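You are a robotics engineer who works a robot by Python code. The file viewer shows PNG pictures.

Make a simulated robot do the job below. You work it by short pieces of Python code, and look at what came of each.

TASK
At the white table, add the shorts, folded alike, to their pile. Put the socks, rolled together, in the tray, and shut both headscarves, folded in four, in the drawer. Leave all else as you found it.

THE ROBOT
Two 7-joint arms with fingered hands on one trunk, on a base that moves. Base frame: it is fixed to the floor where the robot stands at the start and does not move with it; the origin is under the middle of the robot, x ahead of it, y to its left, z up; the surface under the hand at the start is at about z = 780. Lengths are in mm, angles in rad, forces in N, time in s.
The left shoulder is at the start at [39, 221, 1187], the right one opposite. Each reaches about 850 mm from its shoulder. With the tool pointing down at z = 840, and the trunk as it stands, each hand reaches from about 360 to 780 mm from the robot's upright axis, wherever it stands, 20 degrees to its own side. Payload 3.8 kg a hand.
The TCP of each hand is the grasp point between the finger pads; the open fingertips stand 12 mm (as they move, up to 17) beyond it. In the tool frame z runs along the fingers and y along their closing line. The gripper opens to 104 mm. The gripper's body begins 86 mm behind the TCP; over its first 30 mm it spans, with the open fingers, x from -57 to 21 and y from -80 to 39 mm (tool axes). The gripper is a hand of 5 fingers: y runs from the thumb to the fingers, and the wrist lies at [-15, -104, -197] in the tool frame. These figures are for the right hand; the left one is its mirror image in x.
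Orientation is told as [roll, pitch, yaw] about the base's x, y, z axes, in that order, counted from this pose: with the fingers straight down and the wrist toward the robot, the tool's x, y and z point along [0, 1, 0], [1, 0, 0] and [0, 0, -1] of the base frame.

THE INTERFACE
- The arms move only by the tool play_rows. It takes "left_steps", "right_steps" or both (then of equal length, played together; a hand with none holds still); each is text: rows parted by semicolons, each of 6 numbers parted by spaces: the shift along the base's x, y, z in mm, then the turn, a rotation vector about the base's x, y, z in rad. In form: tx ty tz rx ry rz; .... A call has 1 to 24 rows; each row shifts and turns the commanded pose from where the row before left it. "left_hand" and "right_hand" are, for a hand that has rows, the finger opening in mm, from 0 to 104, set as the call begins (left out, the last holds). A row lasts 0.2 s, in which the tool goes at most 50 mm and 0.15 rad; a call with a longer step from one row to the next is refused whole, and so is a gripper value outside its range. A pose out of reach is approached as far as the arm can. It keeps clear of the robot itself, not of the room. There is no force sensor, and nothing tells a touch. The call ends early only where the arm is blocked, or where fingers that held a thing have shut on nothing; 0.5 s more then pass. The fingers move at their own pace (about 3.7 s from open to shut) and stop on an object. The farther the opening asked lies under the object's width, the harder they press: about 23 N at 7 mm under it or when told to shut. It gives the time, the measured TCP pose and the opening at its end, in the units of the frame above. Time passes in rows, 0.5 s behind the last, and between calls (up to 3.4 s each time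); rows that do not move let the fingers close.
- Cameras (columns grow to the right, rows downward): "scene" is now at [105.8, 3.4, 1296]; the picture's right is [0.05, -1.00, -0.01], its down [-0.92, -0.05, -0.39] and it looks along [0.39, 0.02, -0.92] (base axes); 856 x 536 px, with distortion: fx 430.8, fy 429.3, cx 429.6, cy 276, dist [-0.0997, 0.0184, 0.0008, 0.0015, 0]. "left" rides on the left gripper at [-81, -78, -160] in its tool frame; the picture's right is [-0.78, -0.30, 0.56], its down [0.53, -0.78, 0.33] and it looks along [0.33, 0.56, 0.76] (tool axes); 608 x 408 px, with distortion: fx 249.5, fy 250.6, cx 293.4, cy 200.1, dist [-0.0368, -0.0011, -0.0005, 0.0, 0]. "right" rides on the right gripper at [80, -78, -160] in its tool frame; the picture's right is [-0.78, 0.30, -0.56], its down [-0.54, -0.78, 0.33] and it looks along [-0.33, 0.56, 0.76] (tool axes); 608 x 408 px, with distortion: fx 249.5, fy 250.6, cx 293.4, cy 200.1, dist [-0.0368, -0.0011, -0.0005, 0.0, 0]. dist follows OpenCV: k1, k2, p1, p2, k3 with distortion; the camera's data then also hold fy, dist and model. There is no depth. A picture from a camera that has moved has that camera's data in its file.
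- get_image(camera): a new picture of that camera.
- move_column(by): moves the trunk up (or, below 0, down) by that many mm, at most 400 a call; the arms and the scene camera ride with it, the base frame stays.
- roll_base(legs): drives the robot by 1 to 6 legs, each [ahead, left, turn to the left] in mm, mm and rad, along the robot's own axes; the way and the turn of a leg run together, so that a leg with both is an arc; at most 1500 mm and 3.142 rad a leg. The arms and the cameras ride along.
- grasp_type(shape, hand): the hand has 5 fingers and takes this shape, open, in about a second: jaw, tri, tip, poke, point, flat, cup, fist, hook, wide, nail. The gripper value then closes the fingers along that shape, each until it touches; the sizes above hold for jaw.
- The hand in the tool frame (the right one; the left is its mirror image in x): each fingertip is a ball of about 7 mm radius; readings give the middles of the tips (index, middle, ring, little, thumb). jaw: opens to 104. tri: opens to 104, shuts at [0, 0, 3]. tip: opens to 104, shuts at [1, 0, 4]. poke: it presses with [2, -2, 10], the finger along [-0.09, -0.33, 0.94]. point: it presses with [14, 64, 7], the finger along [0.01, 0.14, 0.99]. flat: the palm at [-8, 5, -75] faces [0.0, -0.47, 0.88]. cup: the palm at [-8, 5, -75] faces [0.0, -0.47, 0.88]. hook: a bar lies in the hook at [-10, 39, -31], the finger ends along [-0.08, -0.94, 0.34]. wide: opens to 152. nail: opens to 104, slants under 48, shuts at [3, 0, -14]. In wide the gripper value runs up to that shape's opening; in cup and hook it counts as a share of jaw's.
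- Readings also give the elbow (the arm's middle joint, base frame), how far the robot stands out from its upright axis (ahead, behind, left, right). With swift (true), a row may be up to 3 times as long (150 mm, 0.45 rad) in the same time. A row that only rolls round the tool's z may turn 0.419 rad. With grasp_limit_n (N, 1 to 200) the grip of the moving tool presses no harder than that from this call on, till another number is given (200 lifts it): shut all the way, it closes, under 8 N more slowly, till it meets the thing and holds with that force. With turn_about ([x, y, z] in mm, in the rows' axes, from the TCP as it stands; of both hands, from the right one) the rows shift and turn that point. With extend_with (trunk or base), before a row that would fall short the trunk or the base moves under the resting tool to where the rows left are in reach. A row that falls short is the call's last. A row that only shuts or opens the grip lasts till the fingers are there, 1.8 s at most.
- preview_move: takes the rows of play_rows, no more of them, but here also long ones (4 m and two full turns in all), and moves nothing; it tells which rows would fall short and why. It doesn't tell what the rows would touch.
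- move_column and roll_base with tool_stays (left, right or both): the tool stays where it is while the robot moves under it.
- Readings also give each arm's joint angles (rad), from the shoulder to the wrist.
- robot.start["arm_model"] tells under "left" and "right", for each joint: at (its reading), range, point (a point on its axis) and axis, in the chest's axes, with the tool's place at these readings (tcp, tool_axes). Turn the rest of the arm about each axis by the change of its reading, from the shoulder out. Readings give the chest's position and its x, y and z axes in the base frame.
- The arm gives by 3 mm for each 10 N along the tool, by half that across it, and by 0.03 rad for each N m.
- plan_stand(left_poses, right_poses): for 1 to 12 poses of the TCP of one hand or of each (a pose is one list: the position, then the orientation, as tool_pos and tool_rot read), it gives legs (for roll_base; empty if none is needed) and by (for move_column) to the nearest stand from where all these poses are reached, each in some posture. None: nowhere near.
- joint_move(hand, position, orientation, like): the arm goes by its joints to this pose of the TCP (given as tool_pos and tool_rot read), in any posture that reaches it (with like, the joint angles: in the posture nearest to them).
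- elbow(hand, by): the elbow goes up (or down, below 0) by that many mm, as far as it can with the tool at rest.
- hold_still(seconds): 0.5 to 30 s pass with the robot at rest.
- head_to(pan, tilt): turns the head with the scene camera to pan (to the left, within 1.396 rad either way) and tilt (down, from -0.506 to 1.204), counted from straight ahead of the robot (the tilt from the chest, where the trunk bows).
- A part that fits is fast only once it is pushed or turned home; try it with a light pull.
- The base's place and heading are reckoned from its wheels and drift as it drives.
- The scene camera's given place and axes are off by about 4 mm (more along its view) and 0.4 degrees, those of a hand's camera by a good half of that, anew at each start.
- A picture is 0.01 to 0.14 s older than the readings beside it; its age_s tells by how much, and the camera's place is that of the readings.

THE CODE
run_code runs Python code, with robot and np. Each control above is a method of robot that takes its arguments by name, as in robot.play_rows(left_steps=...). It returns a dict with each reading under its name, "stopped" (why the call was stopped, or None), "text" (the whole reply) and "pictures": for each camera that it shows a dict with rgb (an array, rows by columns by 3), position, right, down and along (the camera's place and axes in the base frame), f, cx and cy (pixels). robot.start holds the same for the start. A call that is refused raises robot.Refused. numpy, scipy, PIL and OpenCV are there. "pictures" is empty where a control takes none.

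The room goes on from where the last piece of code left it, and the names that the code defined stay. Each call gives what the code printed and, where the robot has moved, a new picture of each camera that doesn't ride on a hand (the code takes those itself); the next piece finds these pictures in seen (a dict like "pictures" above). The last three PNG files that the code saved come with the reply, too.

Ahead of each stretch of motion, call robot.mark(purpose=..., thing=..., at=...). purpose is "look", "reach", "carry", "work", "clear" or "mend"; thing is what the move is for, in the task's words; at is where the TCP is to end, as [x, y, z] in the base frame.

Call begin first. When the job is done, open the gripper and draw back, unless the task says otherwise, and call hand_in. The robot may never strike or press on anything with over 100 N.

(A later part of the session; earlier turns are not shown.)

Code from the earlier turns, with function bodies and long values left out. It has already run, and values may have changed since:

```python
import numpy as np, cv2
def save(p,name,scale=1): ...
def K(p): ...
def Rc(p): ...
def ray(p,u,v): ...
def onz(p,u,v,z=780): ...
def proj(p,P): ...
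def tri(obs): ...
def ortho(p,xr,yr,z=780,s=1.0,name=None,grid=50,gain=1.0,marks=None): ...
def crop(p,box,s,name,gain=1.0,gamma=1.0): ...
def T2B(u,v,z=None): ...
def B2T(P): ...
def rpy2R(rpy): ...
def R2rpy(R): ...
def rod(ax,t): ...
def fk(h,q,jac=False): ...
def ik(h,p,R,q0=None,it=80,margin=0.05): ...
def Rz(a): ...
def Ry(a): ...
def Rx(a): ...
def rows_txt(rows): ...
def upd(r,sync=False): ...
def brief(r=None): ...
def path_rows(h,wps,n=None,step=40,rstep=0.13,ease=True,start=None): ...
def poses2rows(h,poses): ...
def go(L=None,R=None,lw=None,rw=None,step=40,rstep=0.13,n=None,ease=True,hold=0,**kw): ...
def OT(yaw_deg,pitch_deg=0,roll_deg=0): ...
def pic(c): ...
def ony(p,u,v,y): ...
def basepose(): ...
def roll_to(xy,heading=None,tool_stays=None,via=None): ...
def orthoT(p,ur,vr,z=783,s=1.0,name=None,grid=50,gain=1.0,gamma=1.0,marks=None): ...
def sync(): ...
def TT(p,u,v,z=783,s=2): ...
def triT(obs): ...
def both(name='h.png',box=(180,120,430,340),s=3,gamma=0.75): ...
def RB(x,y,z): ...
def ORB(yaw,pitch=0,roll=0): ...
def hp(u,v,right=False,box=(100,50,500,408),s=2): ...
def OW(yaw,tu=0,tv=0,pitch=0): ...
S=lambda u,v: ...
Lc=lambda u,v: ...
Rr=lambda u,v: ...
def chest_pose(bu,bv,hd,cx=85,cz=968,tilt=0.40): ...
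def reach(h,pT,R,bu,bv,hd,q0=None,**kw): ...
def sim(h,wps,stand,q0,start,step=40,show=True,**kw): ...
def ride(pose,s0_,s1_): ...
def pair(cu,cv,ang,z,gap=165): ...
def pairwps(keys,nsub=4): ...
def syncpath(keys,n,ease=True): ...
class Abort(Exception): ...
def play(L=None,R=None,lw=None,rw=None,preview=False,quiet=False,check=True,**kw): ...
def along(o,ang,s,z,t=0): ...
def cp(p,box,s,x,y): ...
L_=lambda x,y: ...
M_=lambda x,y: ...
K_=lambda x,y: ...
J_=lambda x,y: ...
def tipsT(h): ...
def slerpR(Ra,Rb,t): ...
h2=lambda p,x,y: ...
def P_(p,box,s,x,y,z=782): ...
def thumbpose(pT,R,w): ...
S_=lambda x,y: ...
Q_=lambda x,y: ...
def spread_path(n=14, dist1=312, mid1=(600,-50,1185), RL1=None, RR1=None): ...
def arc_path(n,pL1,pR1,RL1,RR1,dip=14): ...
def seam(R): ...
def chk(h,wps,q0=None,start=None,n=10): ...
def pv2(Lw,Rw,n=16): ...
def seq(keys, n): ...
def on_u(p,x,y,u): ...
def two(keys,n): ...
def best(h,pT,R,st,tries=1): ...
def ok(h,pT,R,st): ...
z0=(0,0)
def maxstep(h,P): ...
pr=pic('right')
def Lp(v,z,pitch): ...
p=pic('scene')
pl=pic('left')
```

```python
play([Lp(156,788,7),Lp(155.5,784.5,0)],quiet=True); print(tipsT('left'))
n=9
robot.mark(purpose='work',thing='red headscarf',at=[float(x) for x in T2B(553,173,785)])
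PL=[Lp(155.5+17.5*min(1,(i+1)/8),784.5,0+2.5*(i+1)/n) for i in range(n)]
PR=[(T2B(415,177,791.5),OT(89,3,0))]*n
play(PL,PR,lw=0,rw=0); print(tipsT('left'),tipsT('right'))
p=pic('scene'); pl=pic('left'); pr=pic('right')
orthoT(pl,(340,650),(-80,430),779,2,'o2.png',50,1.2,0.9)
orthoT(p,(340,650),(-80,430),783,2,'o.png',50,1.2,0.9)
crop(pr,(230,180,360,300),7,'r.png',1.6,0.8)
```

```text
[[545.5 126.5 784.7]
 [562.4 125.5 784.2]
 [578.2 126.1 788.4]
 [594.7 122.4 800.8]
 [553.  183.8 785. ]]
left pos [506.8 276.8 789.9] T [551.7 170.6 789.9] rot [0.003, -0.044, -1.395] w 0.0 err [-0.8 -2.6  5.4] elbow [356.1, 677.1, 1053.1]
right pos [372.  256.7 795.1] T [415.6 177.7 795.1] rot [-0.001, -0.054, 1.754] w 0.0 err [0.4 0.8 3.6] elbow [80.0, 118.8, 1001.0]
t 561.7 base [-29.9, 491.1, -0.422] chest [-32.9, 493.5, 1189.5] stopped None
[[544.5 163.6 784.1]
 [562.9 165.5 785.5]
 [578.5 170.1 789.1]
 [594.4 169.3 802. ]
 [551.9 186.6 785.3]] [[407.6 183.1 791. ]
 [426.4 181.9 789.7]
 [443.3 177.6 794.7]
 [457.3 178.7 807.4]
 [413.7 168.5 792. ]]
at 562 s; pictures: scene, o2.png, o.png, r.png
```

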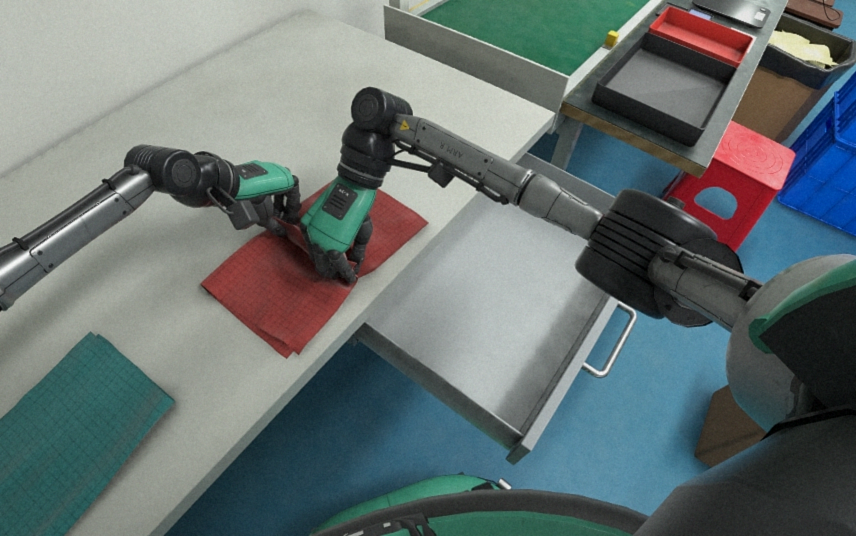

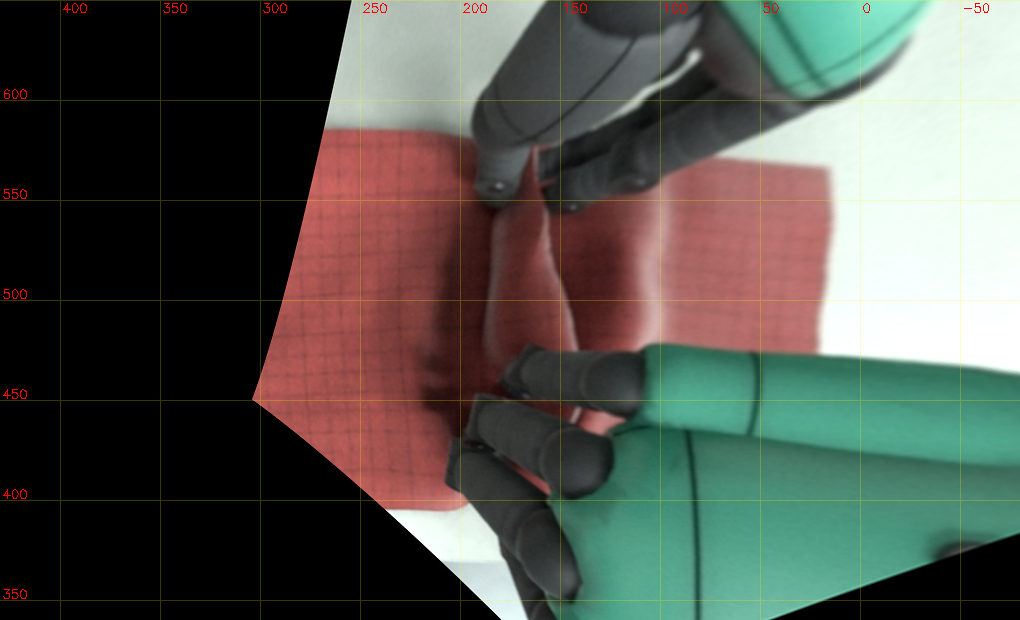

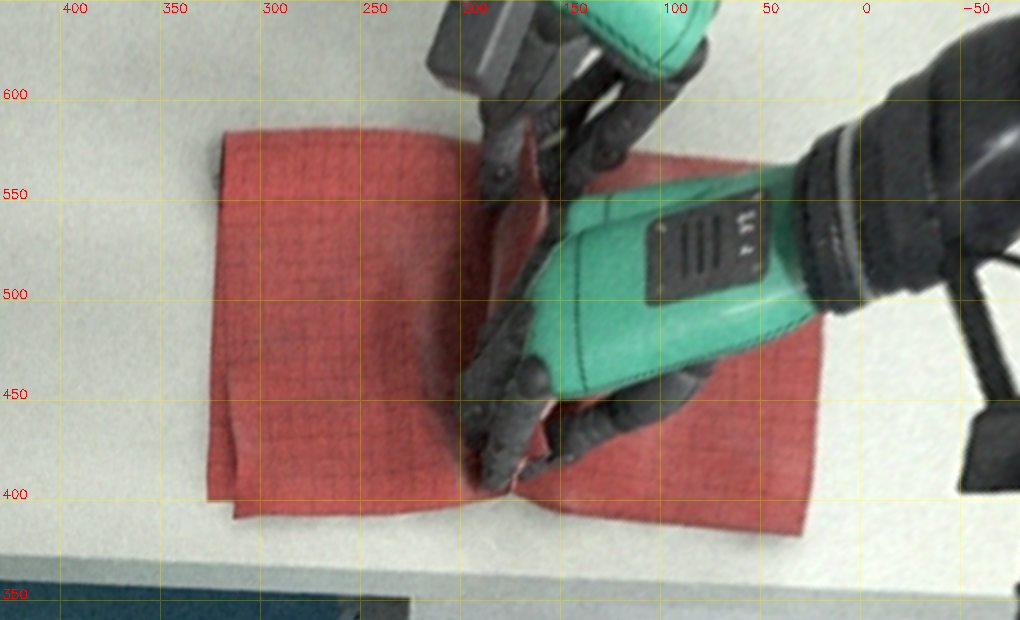

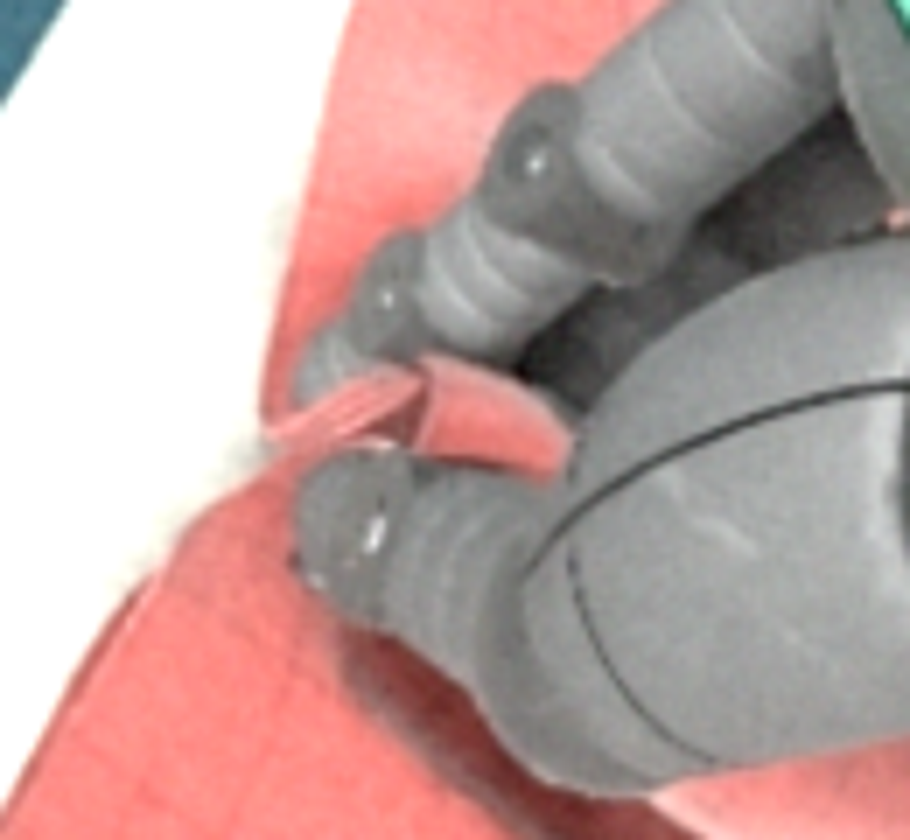

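```python
robot.mark(purpose='work',thing='red headscarf',at=[float(x) for x in T2B(415,177,975)])
PL=seq([(0,(553,173,784.5),(-91,2.5,0)),(0.3,(553,173,820),(-91,2,0)),(1,(553,173,970),(-91,3,0))],11)
PR=seq([(0,(415,177,791.5),(89,3,0)),(0.3,(415,177,827),(89,2,0)),(1,(415,177,977),(89,-3,0))],11)
play(PL,PR)
p=pic('scene'); pl=pic('left'); pr=pic('right'); save(p,'s.png',1.6); save(pr,'r.png',1.6); save(pl,'l.png',1.6)
```

```text
left pos [507.7 279.1 970.2] T [553.  172.7 970.2] rot [0.003, -0.049, -1.395] w 0.0 err [ 0.1 -0.3  0.2] elbow [380.8, 698.1, 1121.8]
right pos [371.5 256.3 977. ] T [415.  177.4 977. ] rot [0.002, 0.049, 1.754] w 0.0 err [-0.1  0.4 -0. ] elbow [104.1, 82.1, 1073.1]
t 564.9 base [-29.9, 491.1, -0.422] chest [-31.8, 493.2, 1189.0] stopped None
at 566 s; pictures: scene, s.png, r.png, l.png
```

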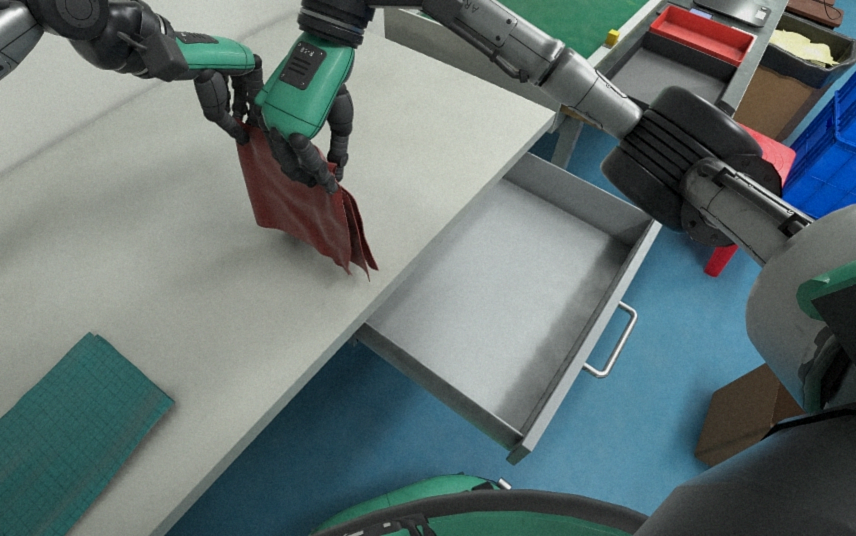

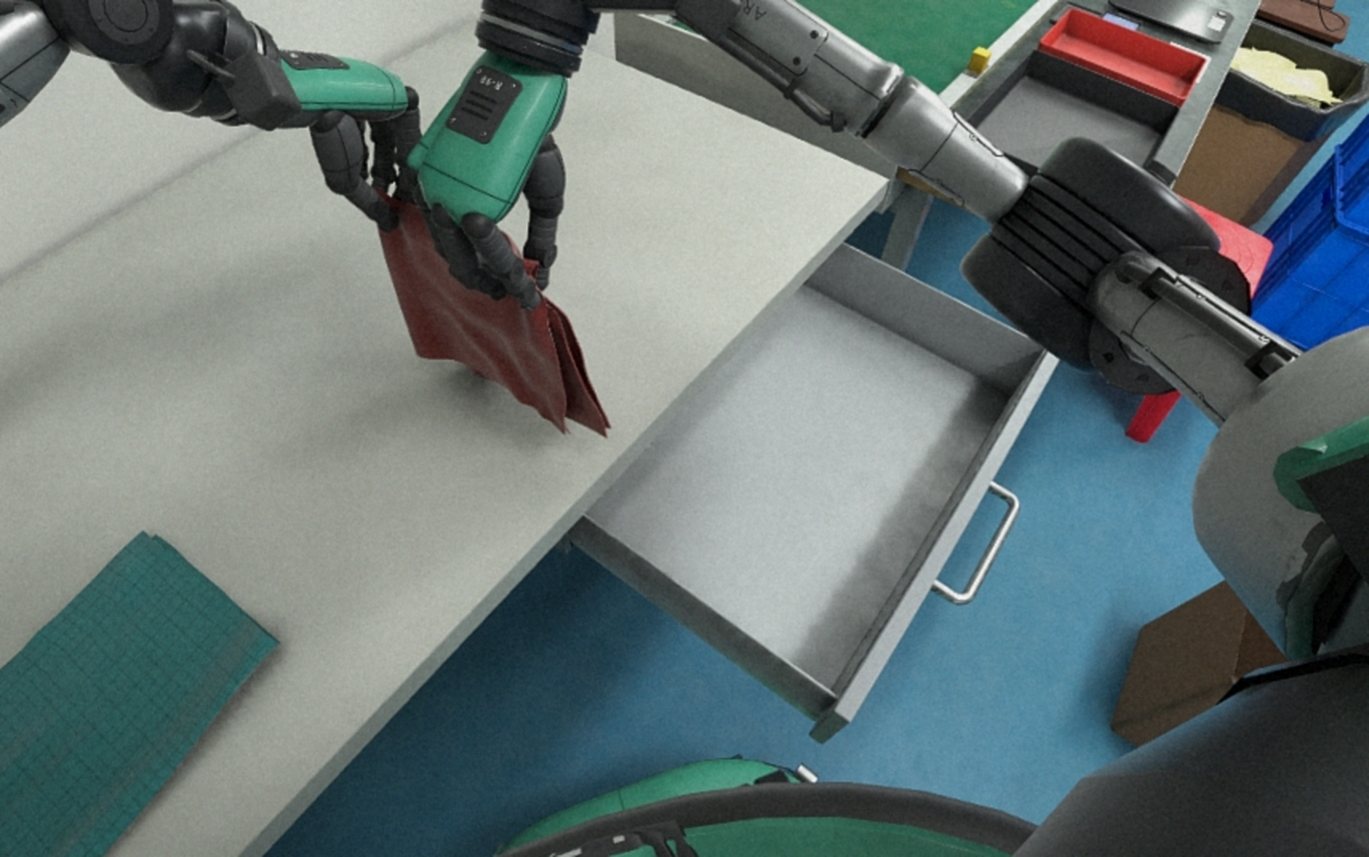

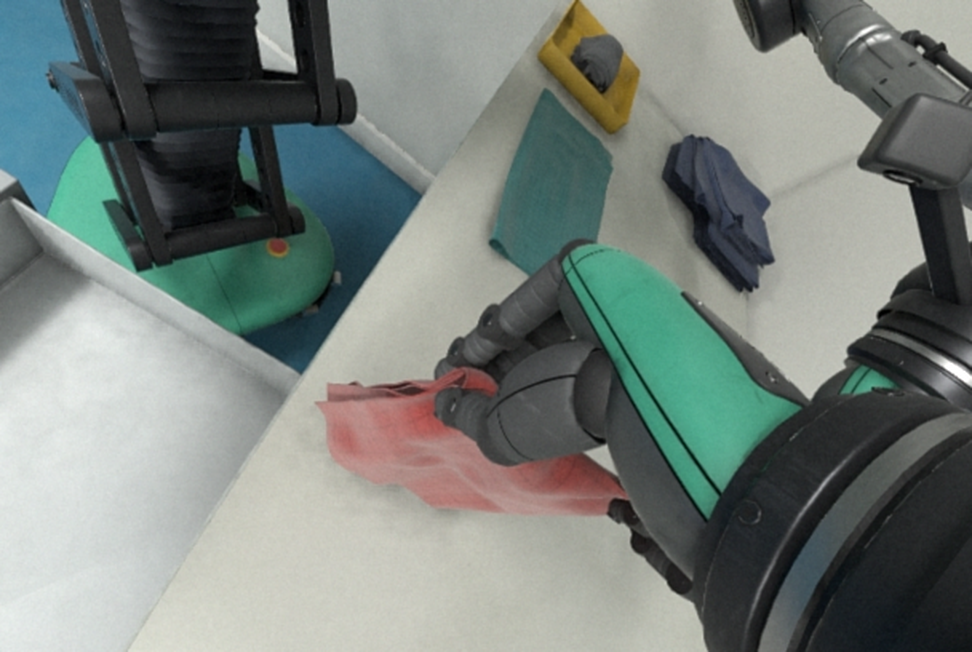

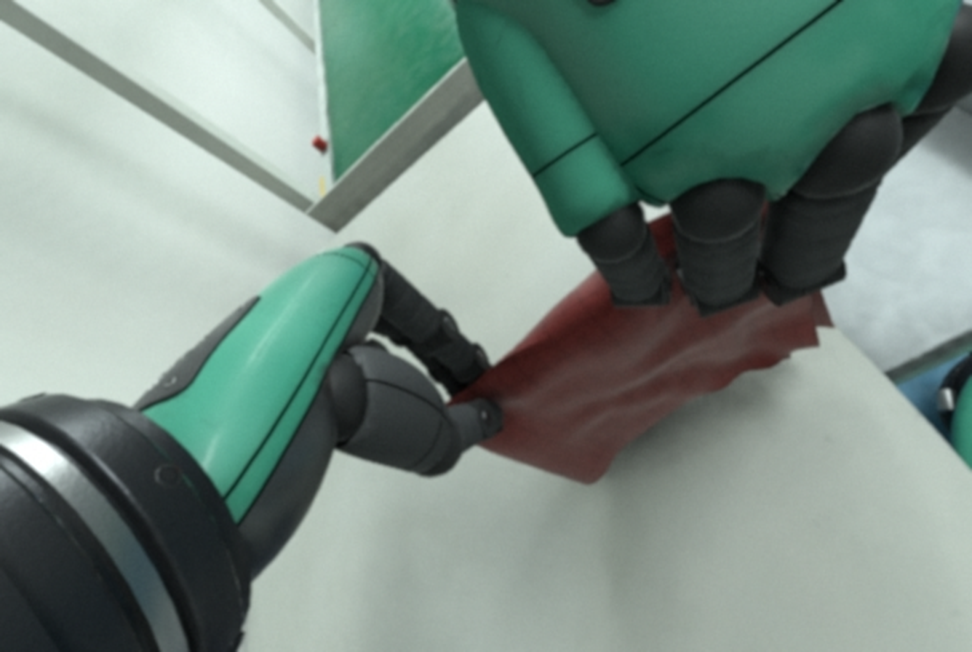

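```python
print('near left half',triT([cp(p,z0,1.6,566,434),cp(pr,z0,1.6,328,383)]))
print('near right half',triT([cp(p,z0,1.6,607,437),cp(pr,z0,1.6,316,403)]))
print('far',triT([cp(p,z0,1.6,417,356),cp(pl,z0,1.6,590,484)]))
print('floor corner',triT([cp(p,z0,1.6,833,688),cp(pr,z0,1.6,46,252)]))
print('wall top corner',triT([cp(p,z0,1.6,836,697),cp(pr,z0,1.6,18,200)]))
def droppath(uN,keys,n,dv=-4.5,du=138):
    PL=seq([(t,(u+du,v+dv,z-5),(-92.5,ln,0)) for t,u,v,z,ln in keys],n)
    PR=seq([(t,(u,v,z),(87.5,-ln,0)) for t,u,v,z,ln in keys],n)
    return PL,PR
k1=[(0,415,177,977,3),(0.55,215,20,965,18),(0.8,158,-60,905,25),(1,148,-88,835,27)]
P1L,P1R=droppath(148,k1,14)
k2=[(0,148,-88,835,27),(0.25,149,-70,795,27),(0.6,152,0,735,24),(1,155,72,678,20)]
P2L,P2R=droppath(148,k2,10)
print(maxstep('left',P1L+P2L),maxstep('right',P1R+P2R))
play(P1L+P2L,P1R+P2R,preview=True)
```

```text
near left half (array([381.1, 192.6, 839.1]), array([5.8, 5.8]))
near right half (array([371.1, 172.9, 825. ]), array([6.7, 6.7]))
far (array([566.7, 199.3, 816.5]), array([0.5, 0.5]))
floor corner (array([111.8, 207. , 689.7]), array([11.8, 11.8]))
wall top corner (array([102.9, 223.9, 742.3]), array([3.3, 3.3]))
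(np.float64(40.8), np.float64(0.046)) (np.float64(40.8), np.float64(0.046))
every row is in reach
at 568 s; pictures: scene
```

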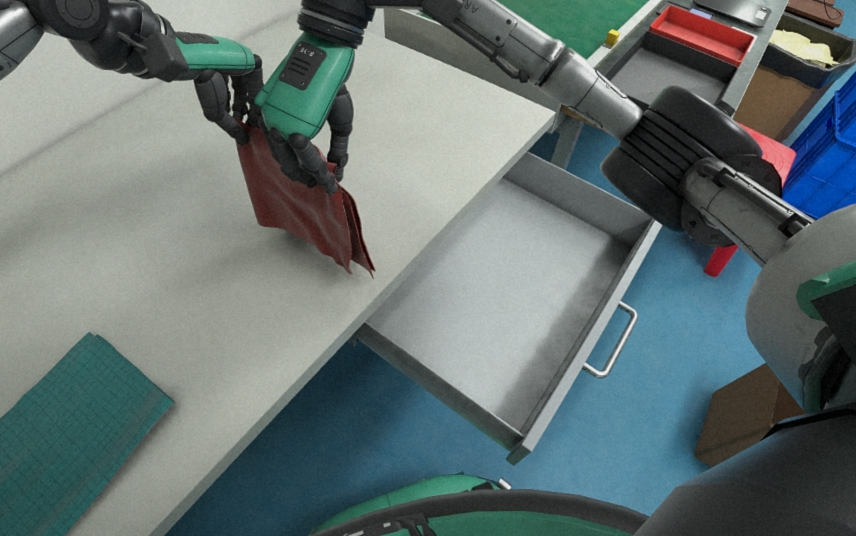

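```python
def droppath(keys,n,dv=-5.5,du=138,roll=4,yaw=-2.5):
    PL=seq([(t,(u+du,v+dv,z-6),(-90+yaw,ln,roll*min(1,rr))) for t,u,v,z,ln,rr in keys],n)
    PR=seq([(t,(u,v,z),(90+yaw,-ln,-roll*min(1,rr))) for t,u,v,z,ln,rr in keys],n)
    return PL,PR
k1=[(0,415,177,977,3,0),(0.55,215,20,965,18,0.5),(0.8,160,-60,905,25,1),(1,151,-88,835,27,1)]
P1L,P1R=droppath(k1,15)
robot.mark(purpose='carry',thing='red headscarf',at=[float(x) for x in T2B(157,72,676)])
play(P1L,P1R)
p=pic('scene'); pl=pic('left'); pr=pic('right'); save(p,'s.png',1.6); save(pr,'r.png',1.6); save(pl,'l.png',1.6)
```

```text
Traceback (most recent call last):
  File "code225", line 9, in <module>
    play(P1L,P1R)
    ~~~~^^^^^^^^^
  File "code55", line 13, in play
    if 'every row is in reach' not in pv['text']: raise Abort(msg)
                                                  ^^^^^^^^^^^^^^^^
Abort: left hand would fall short: row 15 (row 15: the arm would meet the robot's body; short by 6.0 mm and 0.0 rad; the last pose is in reach with the trunk moved by -50.0 mm; with extend_with the robot looks for a place from which the rows are in reach)
at 568 s; pictures: scene
```

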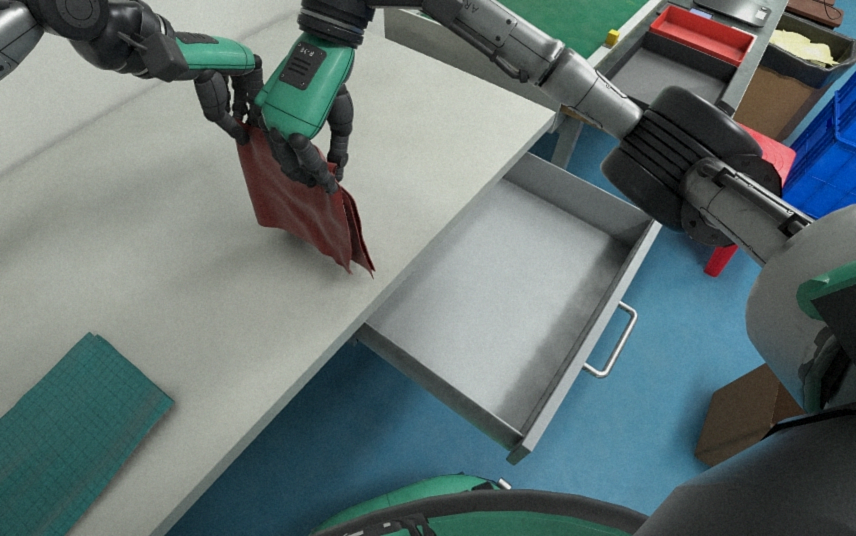

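```python
def pvP(PL,PR):
    t=robot.preview_move(left_steps=rows_txt(poses2rows('left',PL)),right_steps=rows_txt(poses2rows('right',PR)))['text']
    return ' | '.join(l[:160] for l in t.split('\n') if 'fingertips' not in l)
for roll,v0,ln in [(2,-82,30),(4,-78,31),(3,-85,32)]:
    k1=[(0,415,177,977,3,0),(0.55,215,20,965,20,0.5),(0.8,160,v0+28,905,ln-2,1),(1,151,v0,835,ln,1)]
    k2=[(0,151,v0,835,ln,1),(0.25,152,v0+18,795,ln,1),(0.6,154,v0+88,735,25,1),(1,157,v0+160,678,20,1)]
    a,b=droppath(k1,14,roll=roll); c,d=droppath(k2,10,roll=roll)
    print(roll,v0,ln,pvP(a+c,b+d))
```

```text
2 -82 30 every row is in reach
4 -78 31 every row is in reach
3 -85 32 every row is in reach
at 568 s; pictures: scene
```

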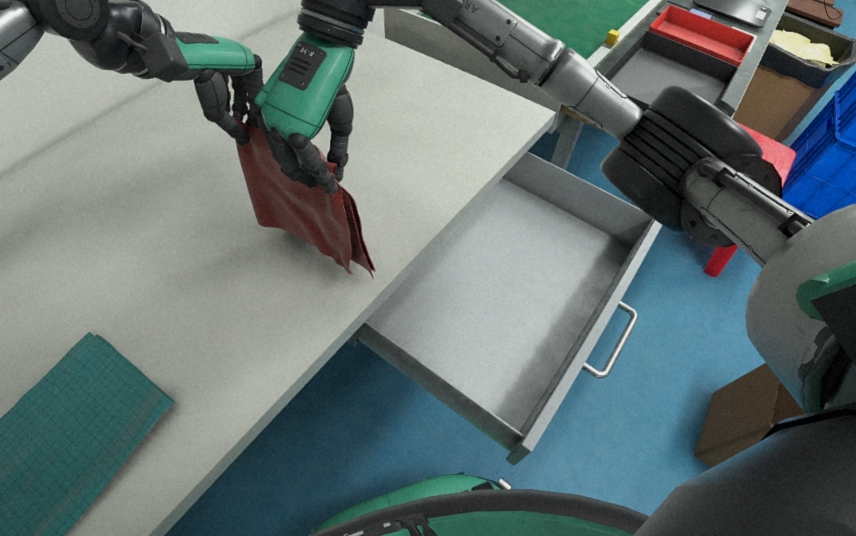

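```python
roll,v0,ln=3,-85,32
k1=[(0,415,177,977,3,0),(0.55,215,20,965,20,0.5),(0.8,160,v0+28,905,ln-2,1),(1,151,v0,835,ln,1)]
P1L,P1R=droppath(k1,15,roll=roll)
play(P1L,P1R)
p=pic('scene'); pl=pic('left'); pr=pic('right'); save(p,'s.png',1.6); save(pr,'r.png',1.6); save(pl,'l.png',1.6)
```

```text
left pos [301.2 -31.8 829.2] T [288.9 -91.  829.2] rot [0.056, -0.56, -1.415] w 0.0 err [-0.  -0.5  0.2] elbow [235.9, 475.0, 1029.1]
right pos [165.2 -53.1 834.5] T [151.4 -84.9 834.5] rot [-0.052, 0.558, 1.728] w 0.0 err [ 0.3  0.2 -0.5] elbow [-150.9, -7.0, 1136.8]
t 571.7 base [-29.9, 491.1, -0.422] chest [-32.1, 493.4, 1189.5] stopped None
at 572 s; pictures: scene, s.png, r.png, l.png
```

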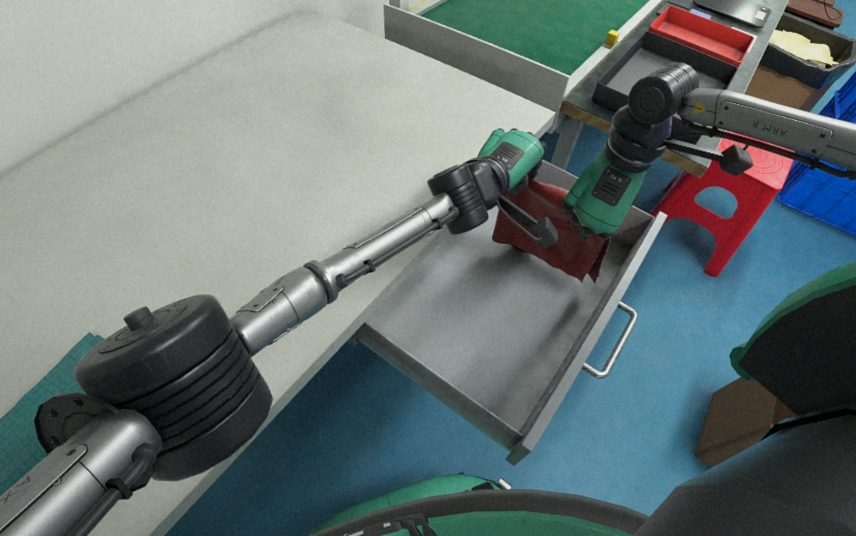

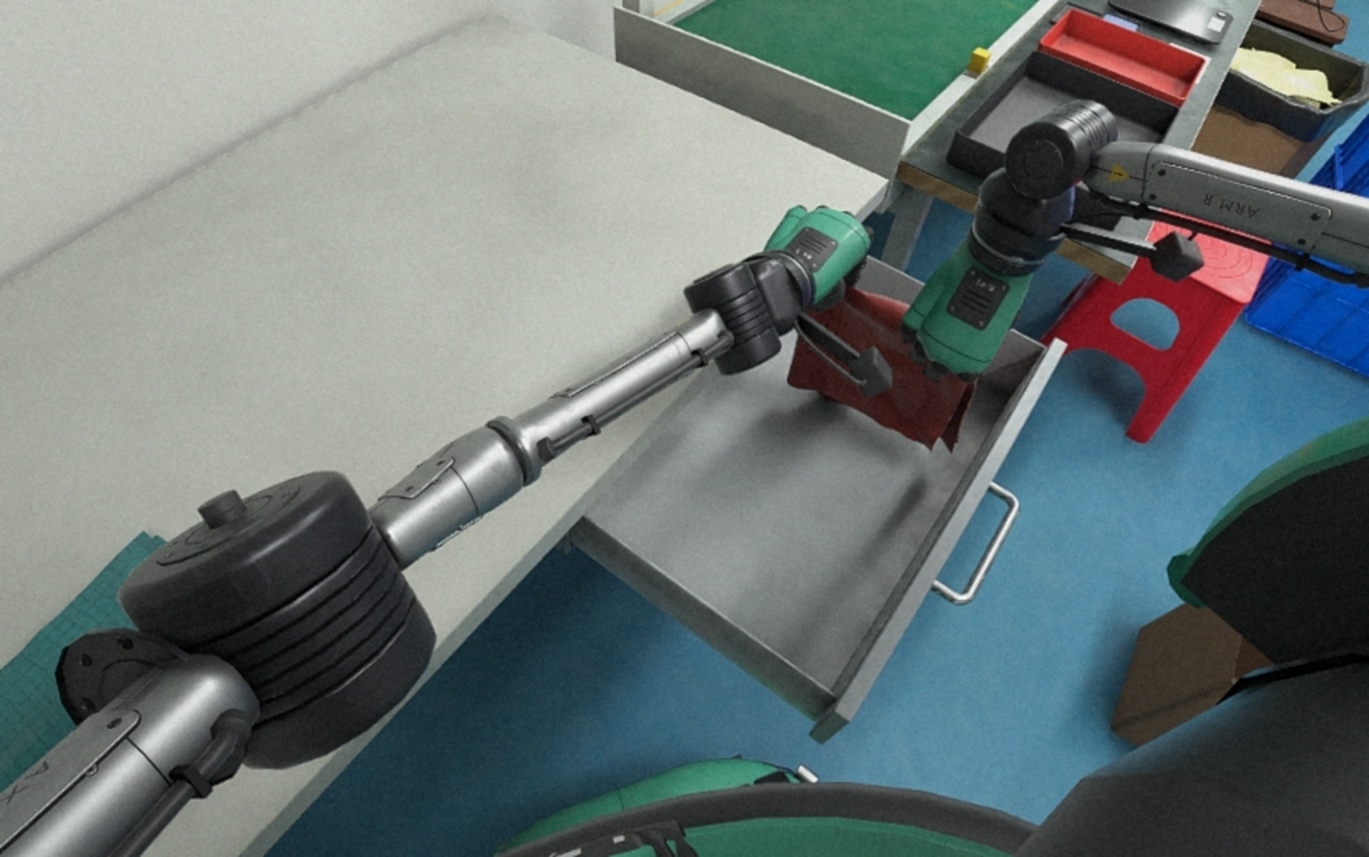

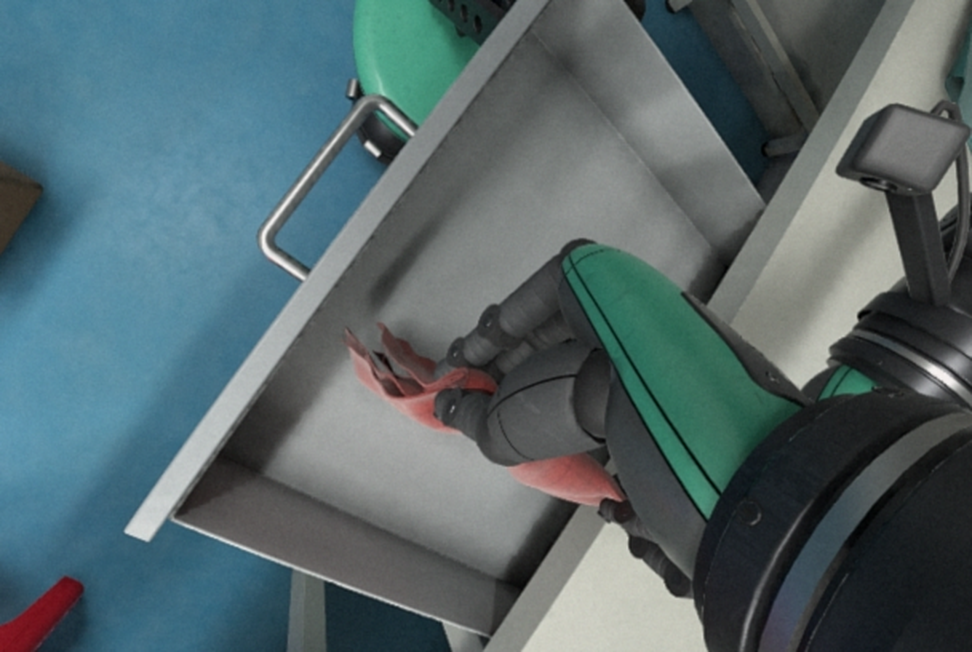

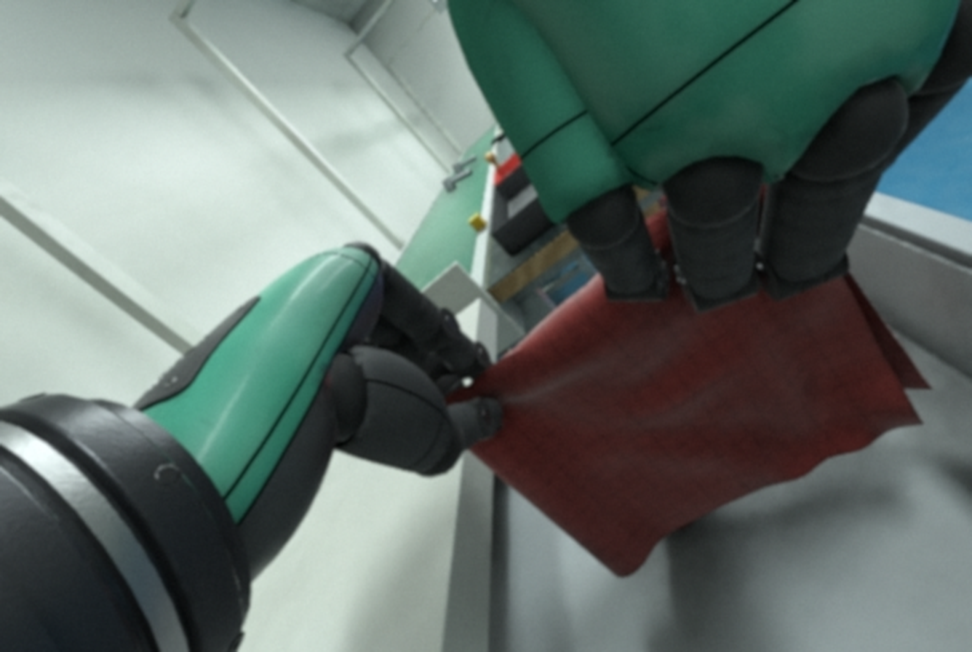

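```python
print('floor RF',triT([cp(p,z0,1.6,1012,397),cp(pr,z0,1.6,220,457)]))
print('top RF',triT([cp(p,z0,1.6,1046,347),cp(pr,z0,1.6,173,519)]))
print('front top R',triT([cp(p,z0,1.6,1066,344),cp(pr,z0,1.6,126,531)]))
for z in (645,650,655,660): print(z,np.round(P_(pr,z0,1.6,532,33,z)),np.round(P_(pr,z0,1.6,715,245,z)),np.round(P_(pr,z0,1.6,220,457,z)),np.round(P_(pr,z0,1.6,520,590,z)))
print('tops',np.round(P_(pr,z0,1.6,760,200,740)),np.round(P_(pr,z0,1.6,640,20,740)),np.round(P_(pr,z0,1.6,173,519,740)),np.round(P_(pr,z0,1.6,488,634,740)))
print('edge',np.round(P_(pr,z0,1.6,915,5,785)),np.round(P_(pr,z0,1.6,520,645,785)))
print('near L',triT([cp(p,z0,1.6,931,448),cp(pr,z0,1.6,380,323),cp(pl,z0,1.6,921,423)]))
print('near R',triT([cp(p,z0,1.6,951,451),cp(pr,z0,1.6,346,327),cp(pl,z0,1.6,931,388)]))
print('far',triT([cp(p,z0,1.6,789,385),cp(pl,z0,1.6,623,576)]))
```

```text
floor RF (array([  81.7, -249.4,  653.6]), array([2.7, 2.7]))
top RF (array([  77.2, -252.4,  742.5]), array([2.3, 2.3]))
front top R (array([  59. , -264.6,  748.6]), array([3.2, 3.2]))
645 [108. 218.] [437. 210.] [  85. -255.] [ 452. -275.]
650 [108. 214.] [432. 206.] [  84. -252.] [ 446. -272.]
655 [107. 210.] [427. 202.] [  84. -250.] [ 441. -269.]
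660 [106. 206.] [422. 198.] [  84. -247.] [ 436. -266.]
tops [361. 206.] [159. 220.] [  75. -253.] [ 346. -266.]
edge [372. 445.] [ 332. -234.]
near L (array([132.8, -86.2, 684.3]), array([5.1, 2.8, 4.5]))
near R (array([ 112.8, -104.3,  675. ]), array([4.3, 2.7, 3.7]))
far (array([304.1, -75.3, 682.2]), array([1.8, 1.8]))
at 572 s; pictures: none, as the robot has not moved
```

```python
k2=[(0,151,v0,835,ln,1),(0.25,152,v0+18,795,ln,1),(0.6,154,v0+88,735,25,1),(1,157,v0+158,679,20,1)]
P2L,P2R=droppath(k2,12,roll=roll)
play(P2L,P2R)
p=pic('scene'); pl=pic('left'); pr=pic('right'); crop(p,(380,180,680,460),3.5,'s.png',1.3,0.8); save(pr,'r.png',1.6); save(pl,'l.png',1.6)
```

```text
left pos [275.6 124.2 673.4] T [294.8  67.  673.4] rot [0.054, -0.347, -1.415] w 0.0 err [-0.1 -0.6  0.4] elbow [253.1, 591.0, 955.1]
right pos [139.1 103.1 678.6] T [156.8  73.4 678.6] rot [-0.053, 0.353, 1.726] w 0.0 err [-0.3  0.4 -0.4] elbow [-133.0, 13.8, 1060.9]
t 575.5 base [-29.9, 491.1, -0.422] chest [-32.0, 493.2, 1189.9] stopped None
at 576 s; pictures: scene, s.png, r.png, l.png
```

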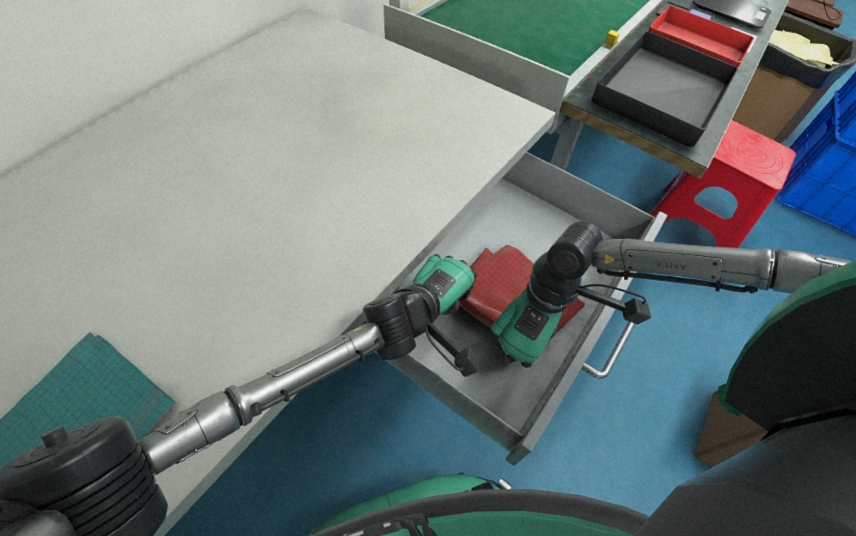

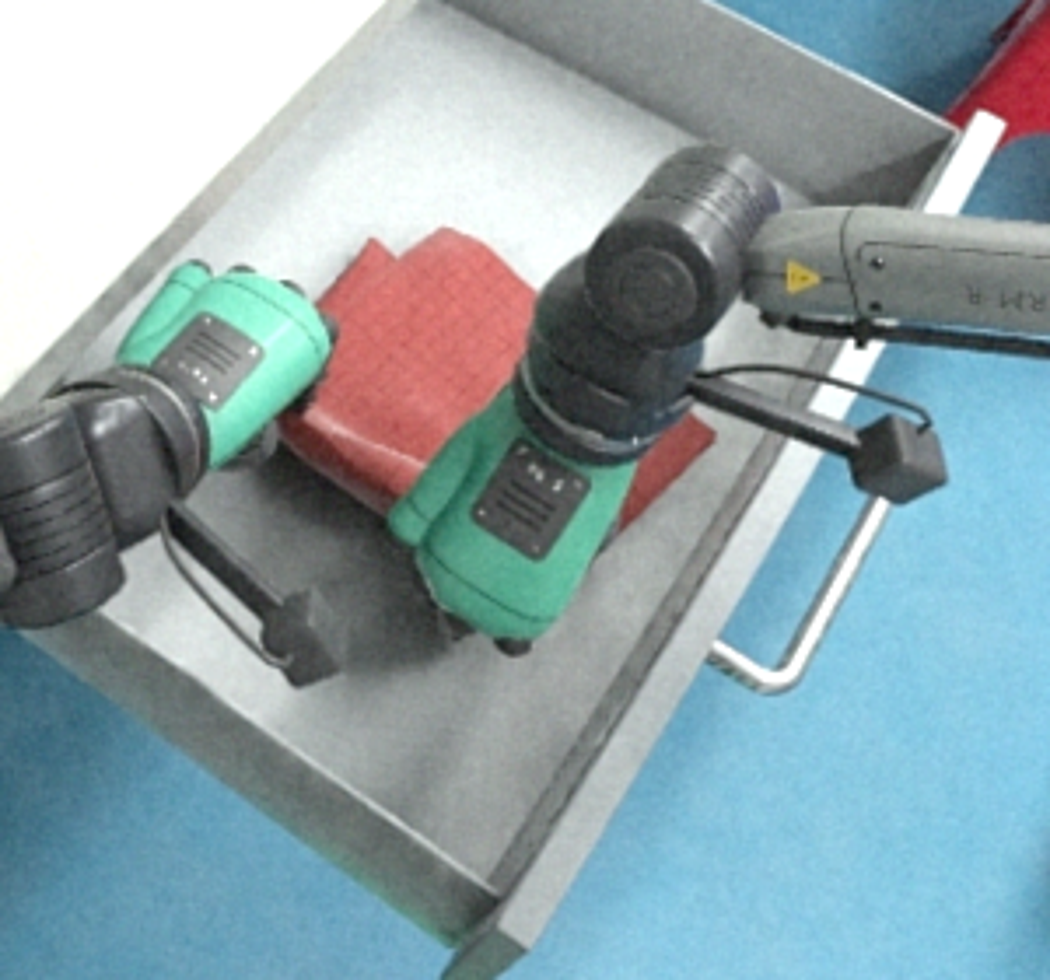

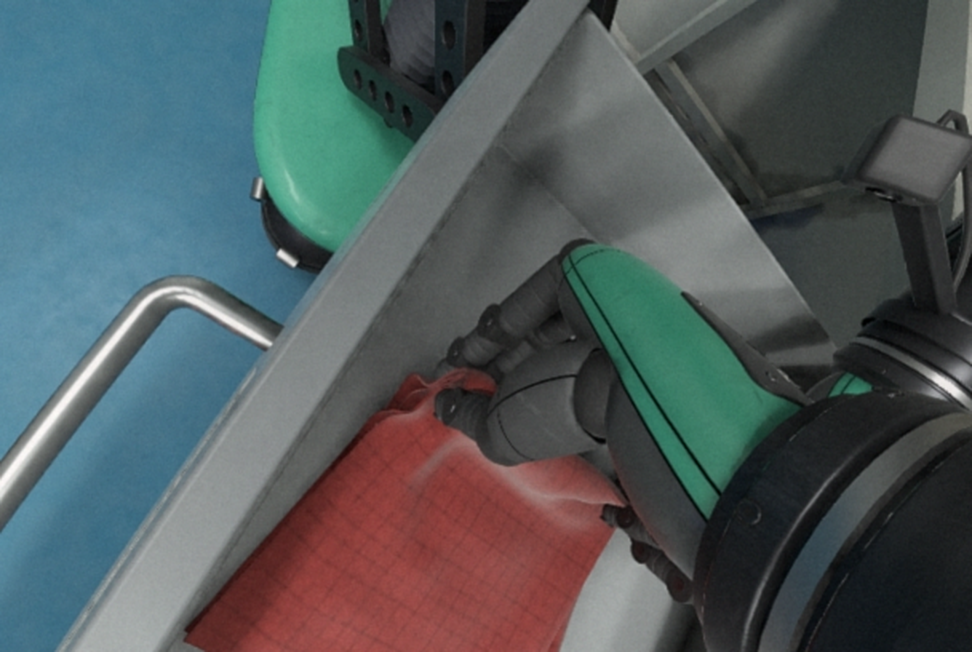

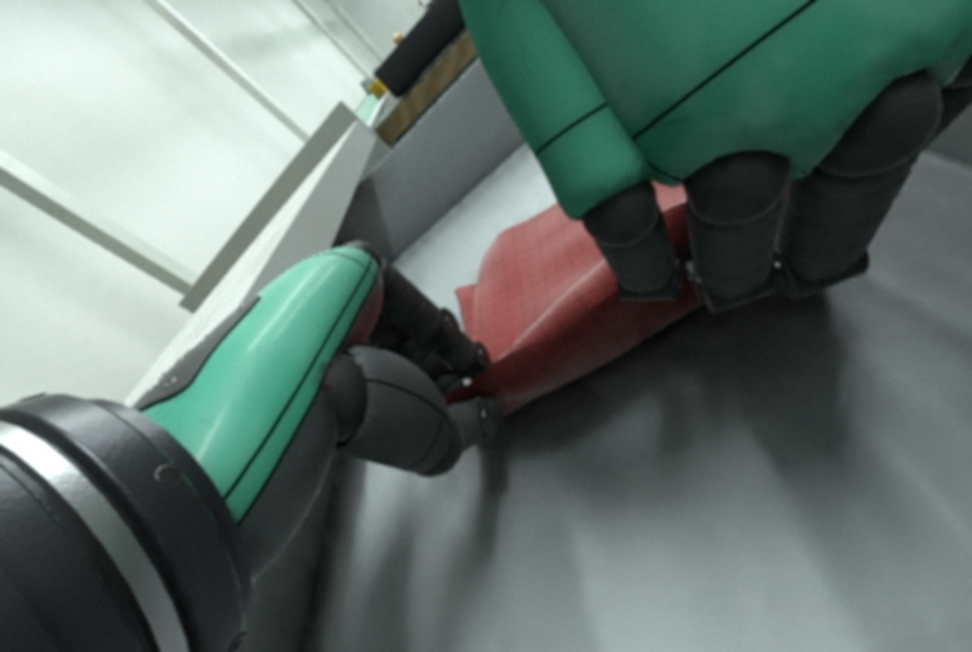

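```python
orthoT(p,(60,400),(-160,230),657,2.6,'o.png',50,1.3,0.8)
orthoT(pr,(60,400),(-160,230),660,2.6,'o1.png',50,1.4,0.8)
orthoT(pl,(60,400),(-160,230),652,2.6,'o2.png',50,1.4,0.8)
```

```text
at 576 s; pictures: o.png, o1.png, o2.png
```

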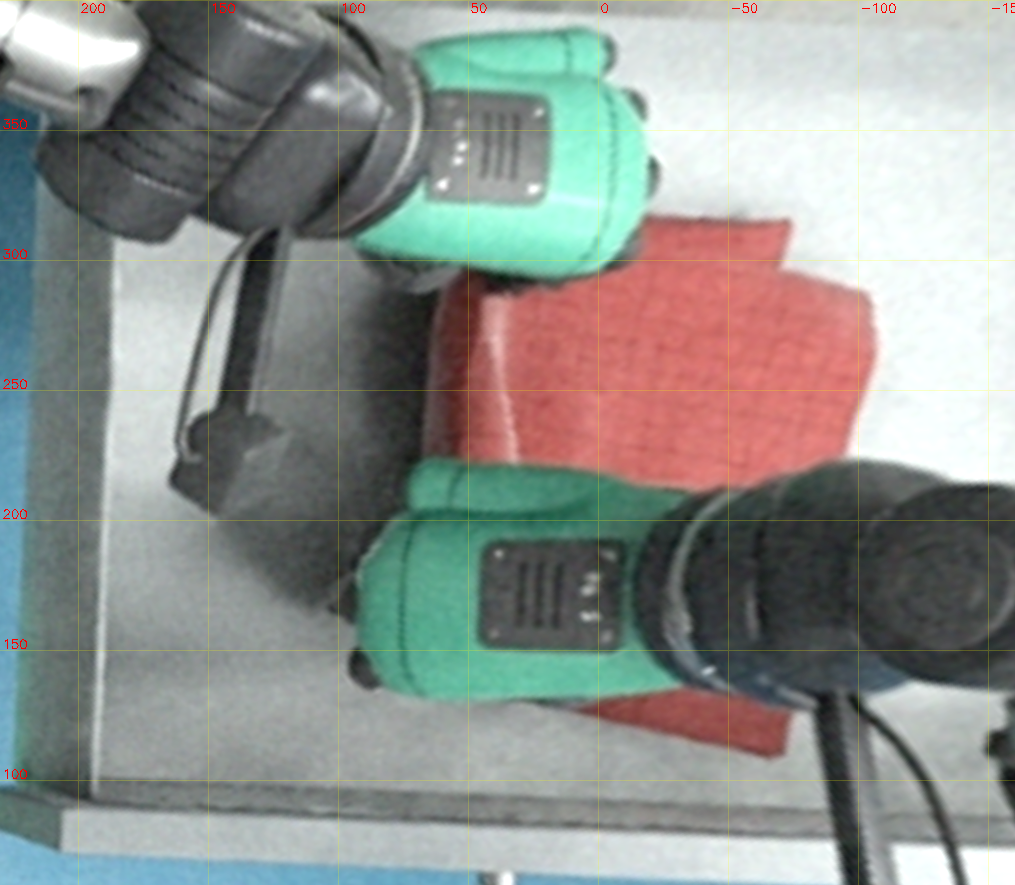

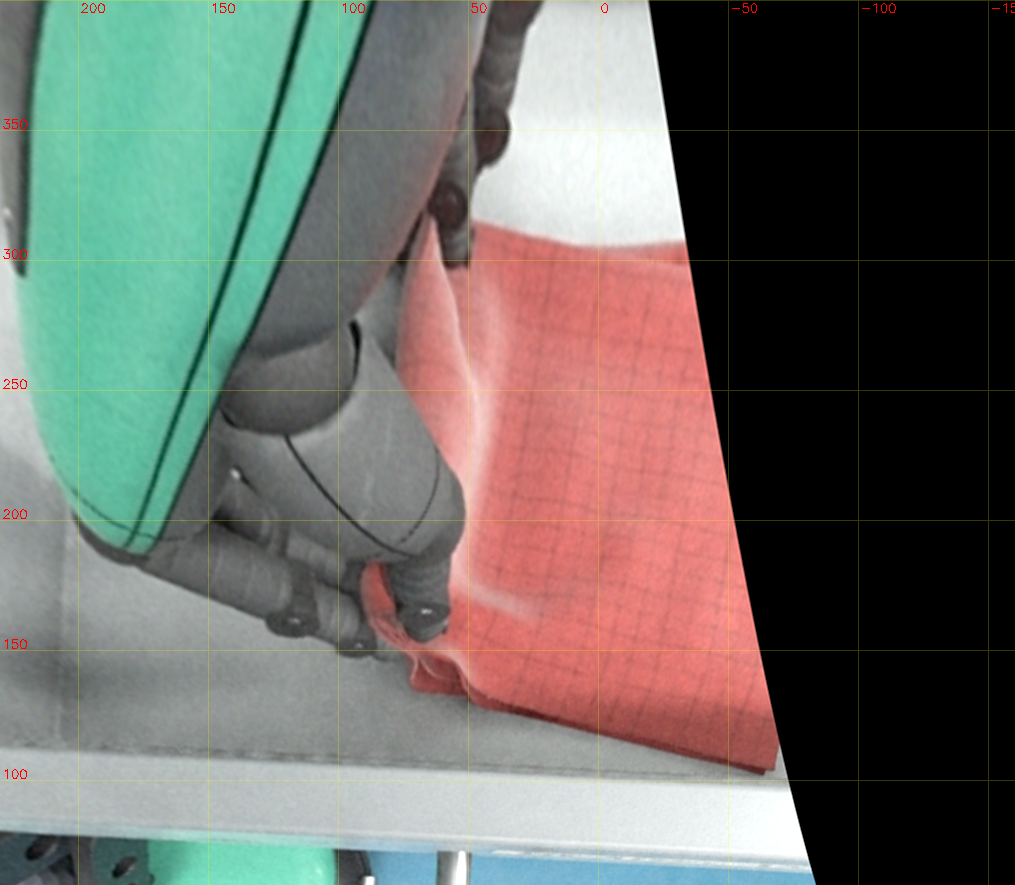

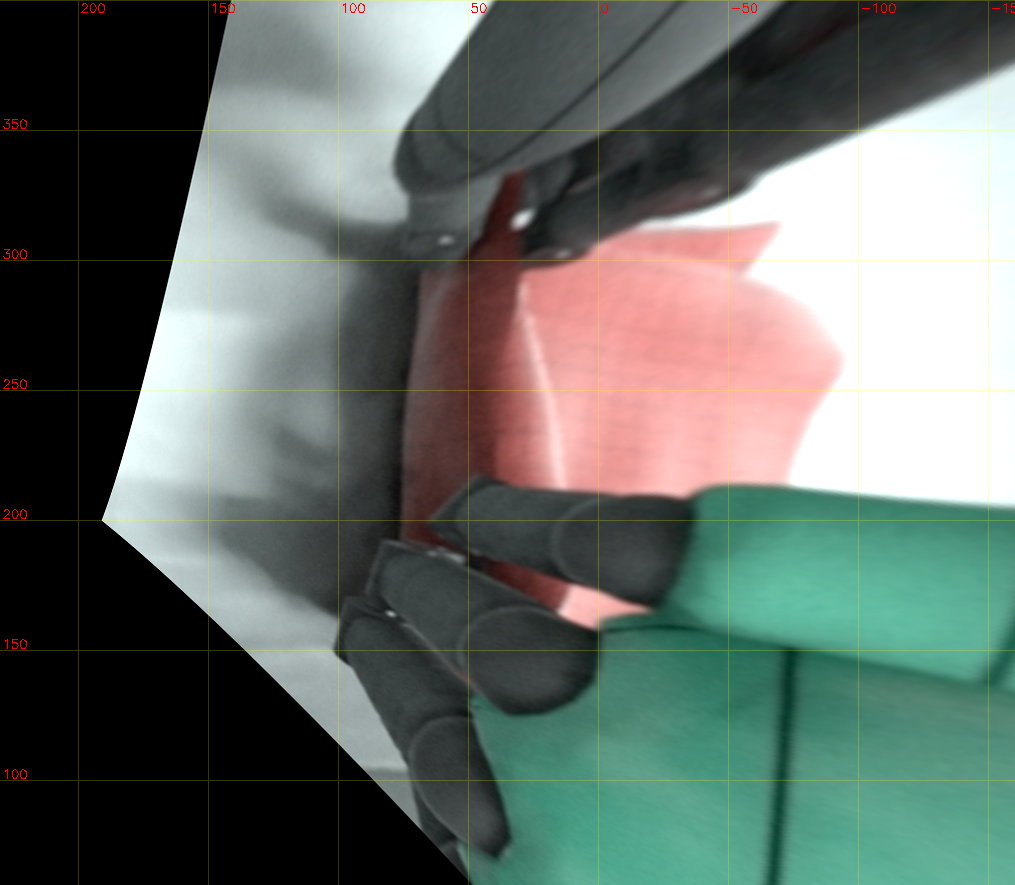

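```python
robot.mark(purpose='clear',thing='red headscarf',at=[float(x) for x in T2B(158,125,780)])
k3=[(0,157,73,679,20,1),(1,157,75,680,14,1)]
P3L,P3R=droppath(k3,6,roll=roll)
play(P3L,P3R,lw=42,rw=42)
p=pic('scene'); pl=pic('left'); pr=pic('right'); crop(pr,(170,150,420,380),4,'r.png',1.6,0.8); crop(pl,(220,130,470,340),4,'l.png',1.6,0.8)
print(tipsT('left'),tipsT('right'))
```

```text
left pos [275.  126.4 674.2] T [294.6  69.2 674.2] rot [0.056, -0.248, -1.416] w 42.3 err [-0.3 -0.3  0.2] elbow [268.8, 575.9, 973.1]
right pos [138.8 104.9 680.1] T [156.9  75.2 680.1] rot [-0.052, 0.243, 1.726] w 41.6 err [-0.2  0.2  0.1] elbow [-132.2, 14.0, 1059.9]
t 577.2 base [-29.9, 491.1, -0.422] chest [-31.8, 493.2, 1189.9] stopped None
[[288.1  40.9 676.6]
 [304.8  40.4 678.8]
 [320.8  41.3 682.6]
 [335.9  40.8 695.4]
 [295.6  97.1 664.6]] [[152.2 101.6 669.3]
 [168.7 100.4 670.3]
 [185.9 103.1 674.3]
 [199.9 107.2 685.9]
 [155.8  46.9 684.2]]
at 577 s; pictures: scene, r.png, l.png
```

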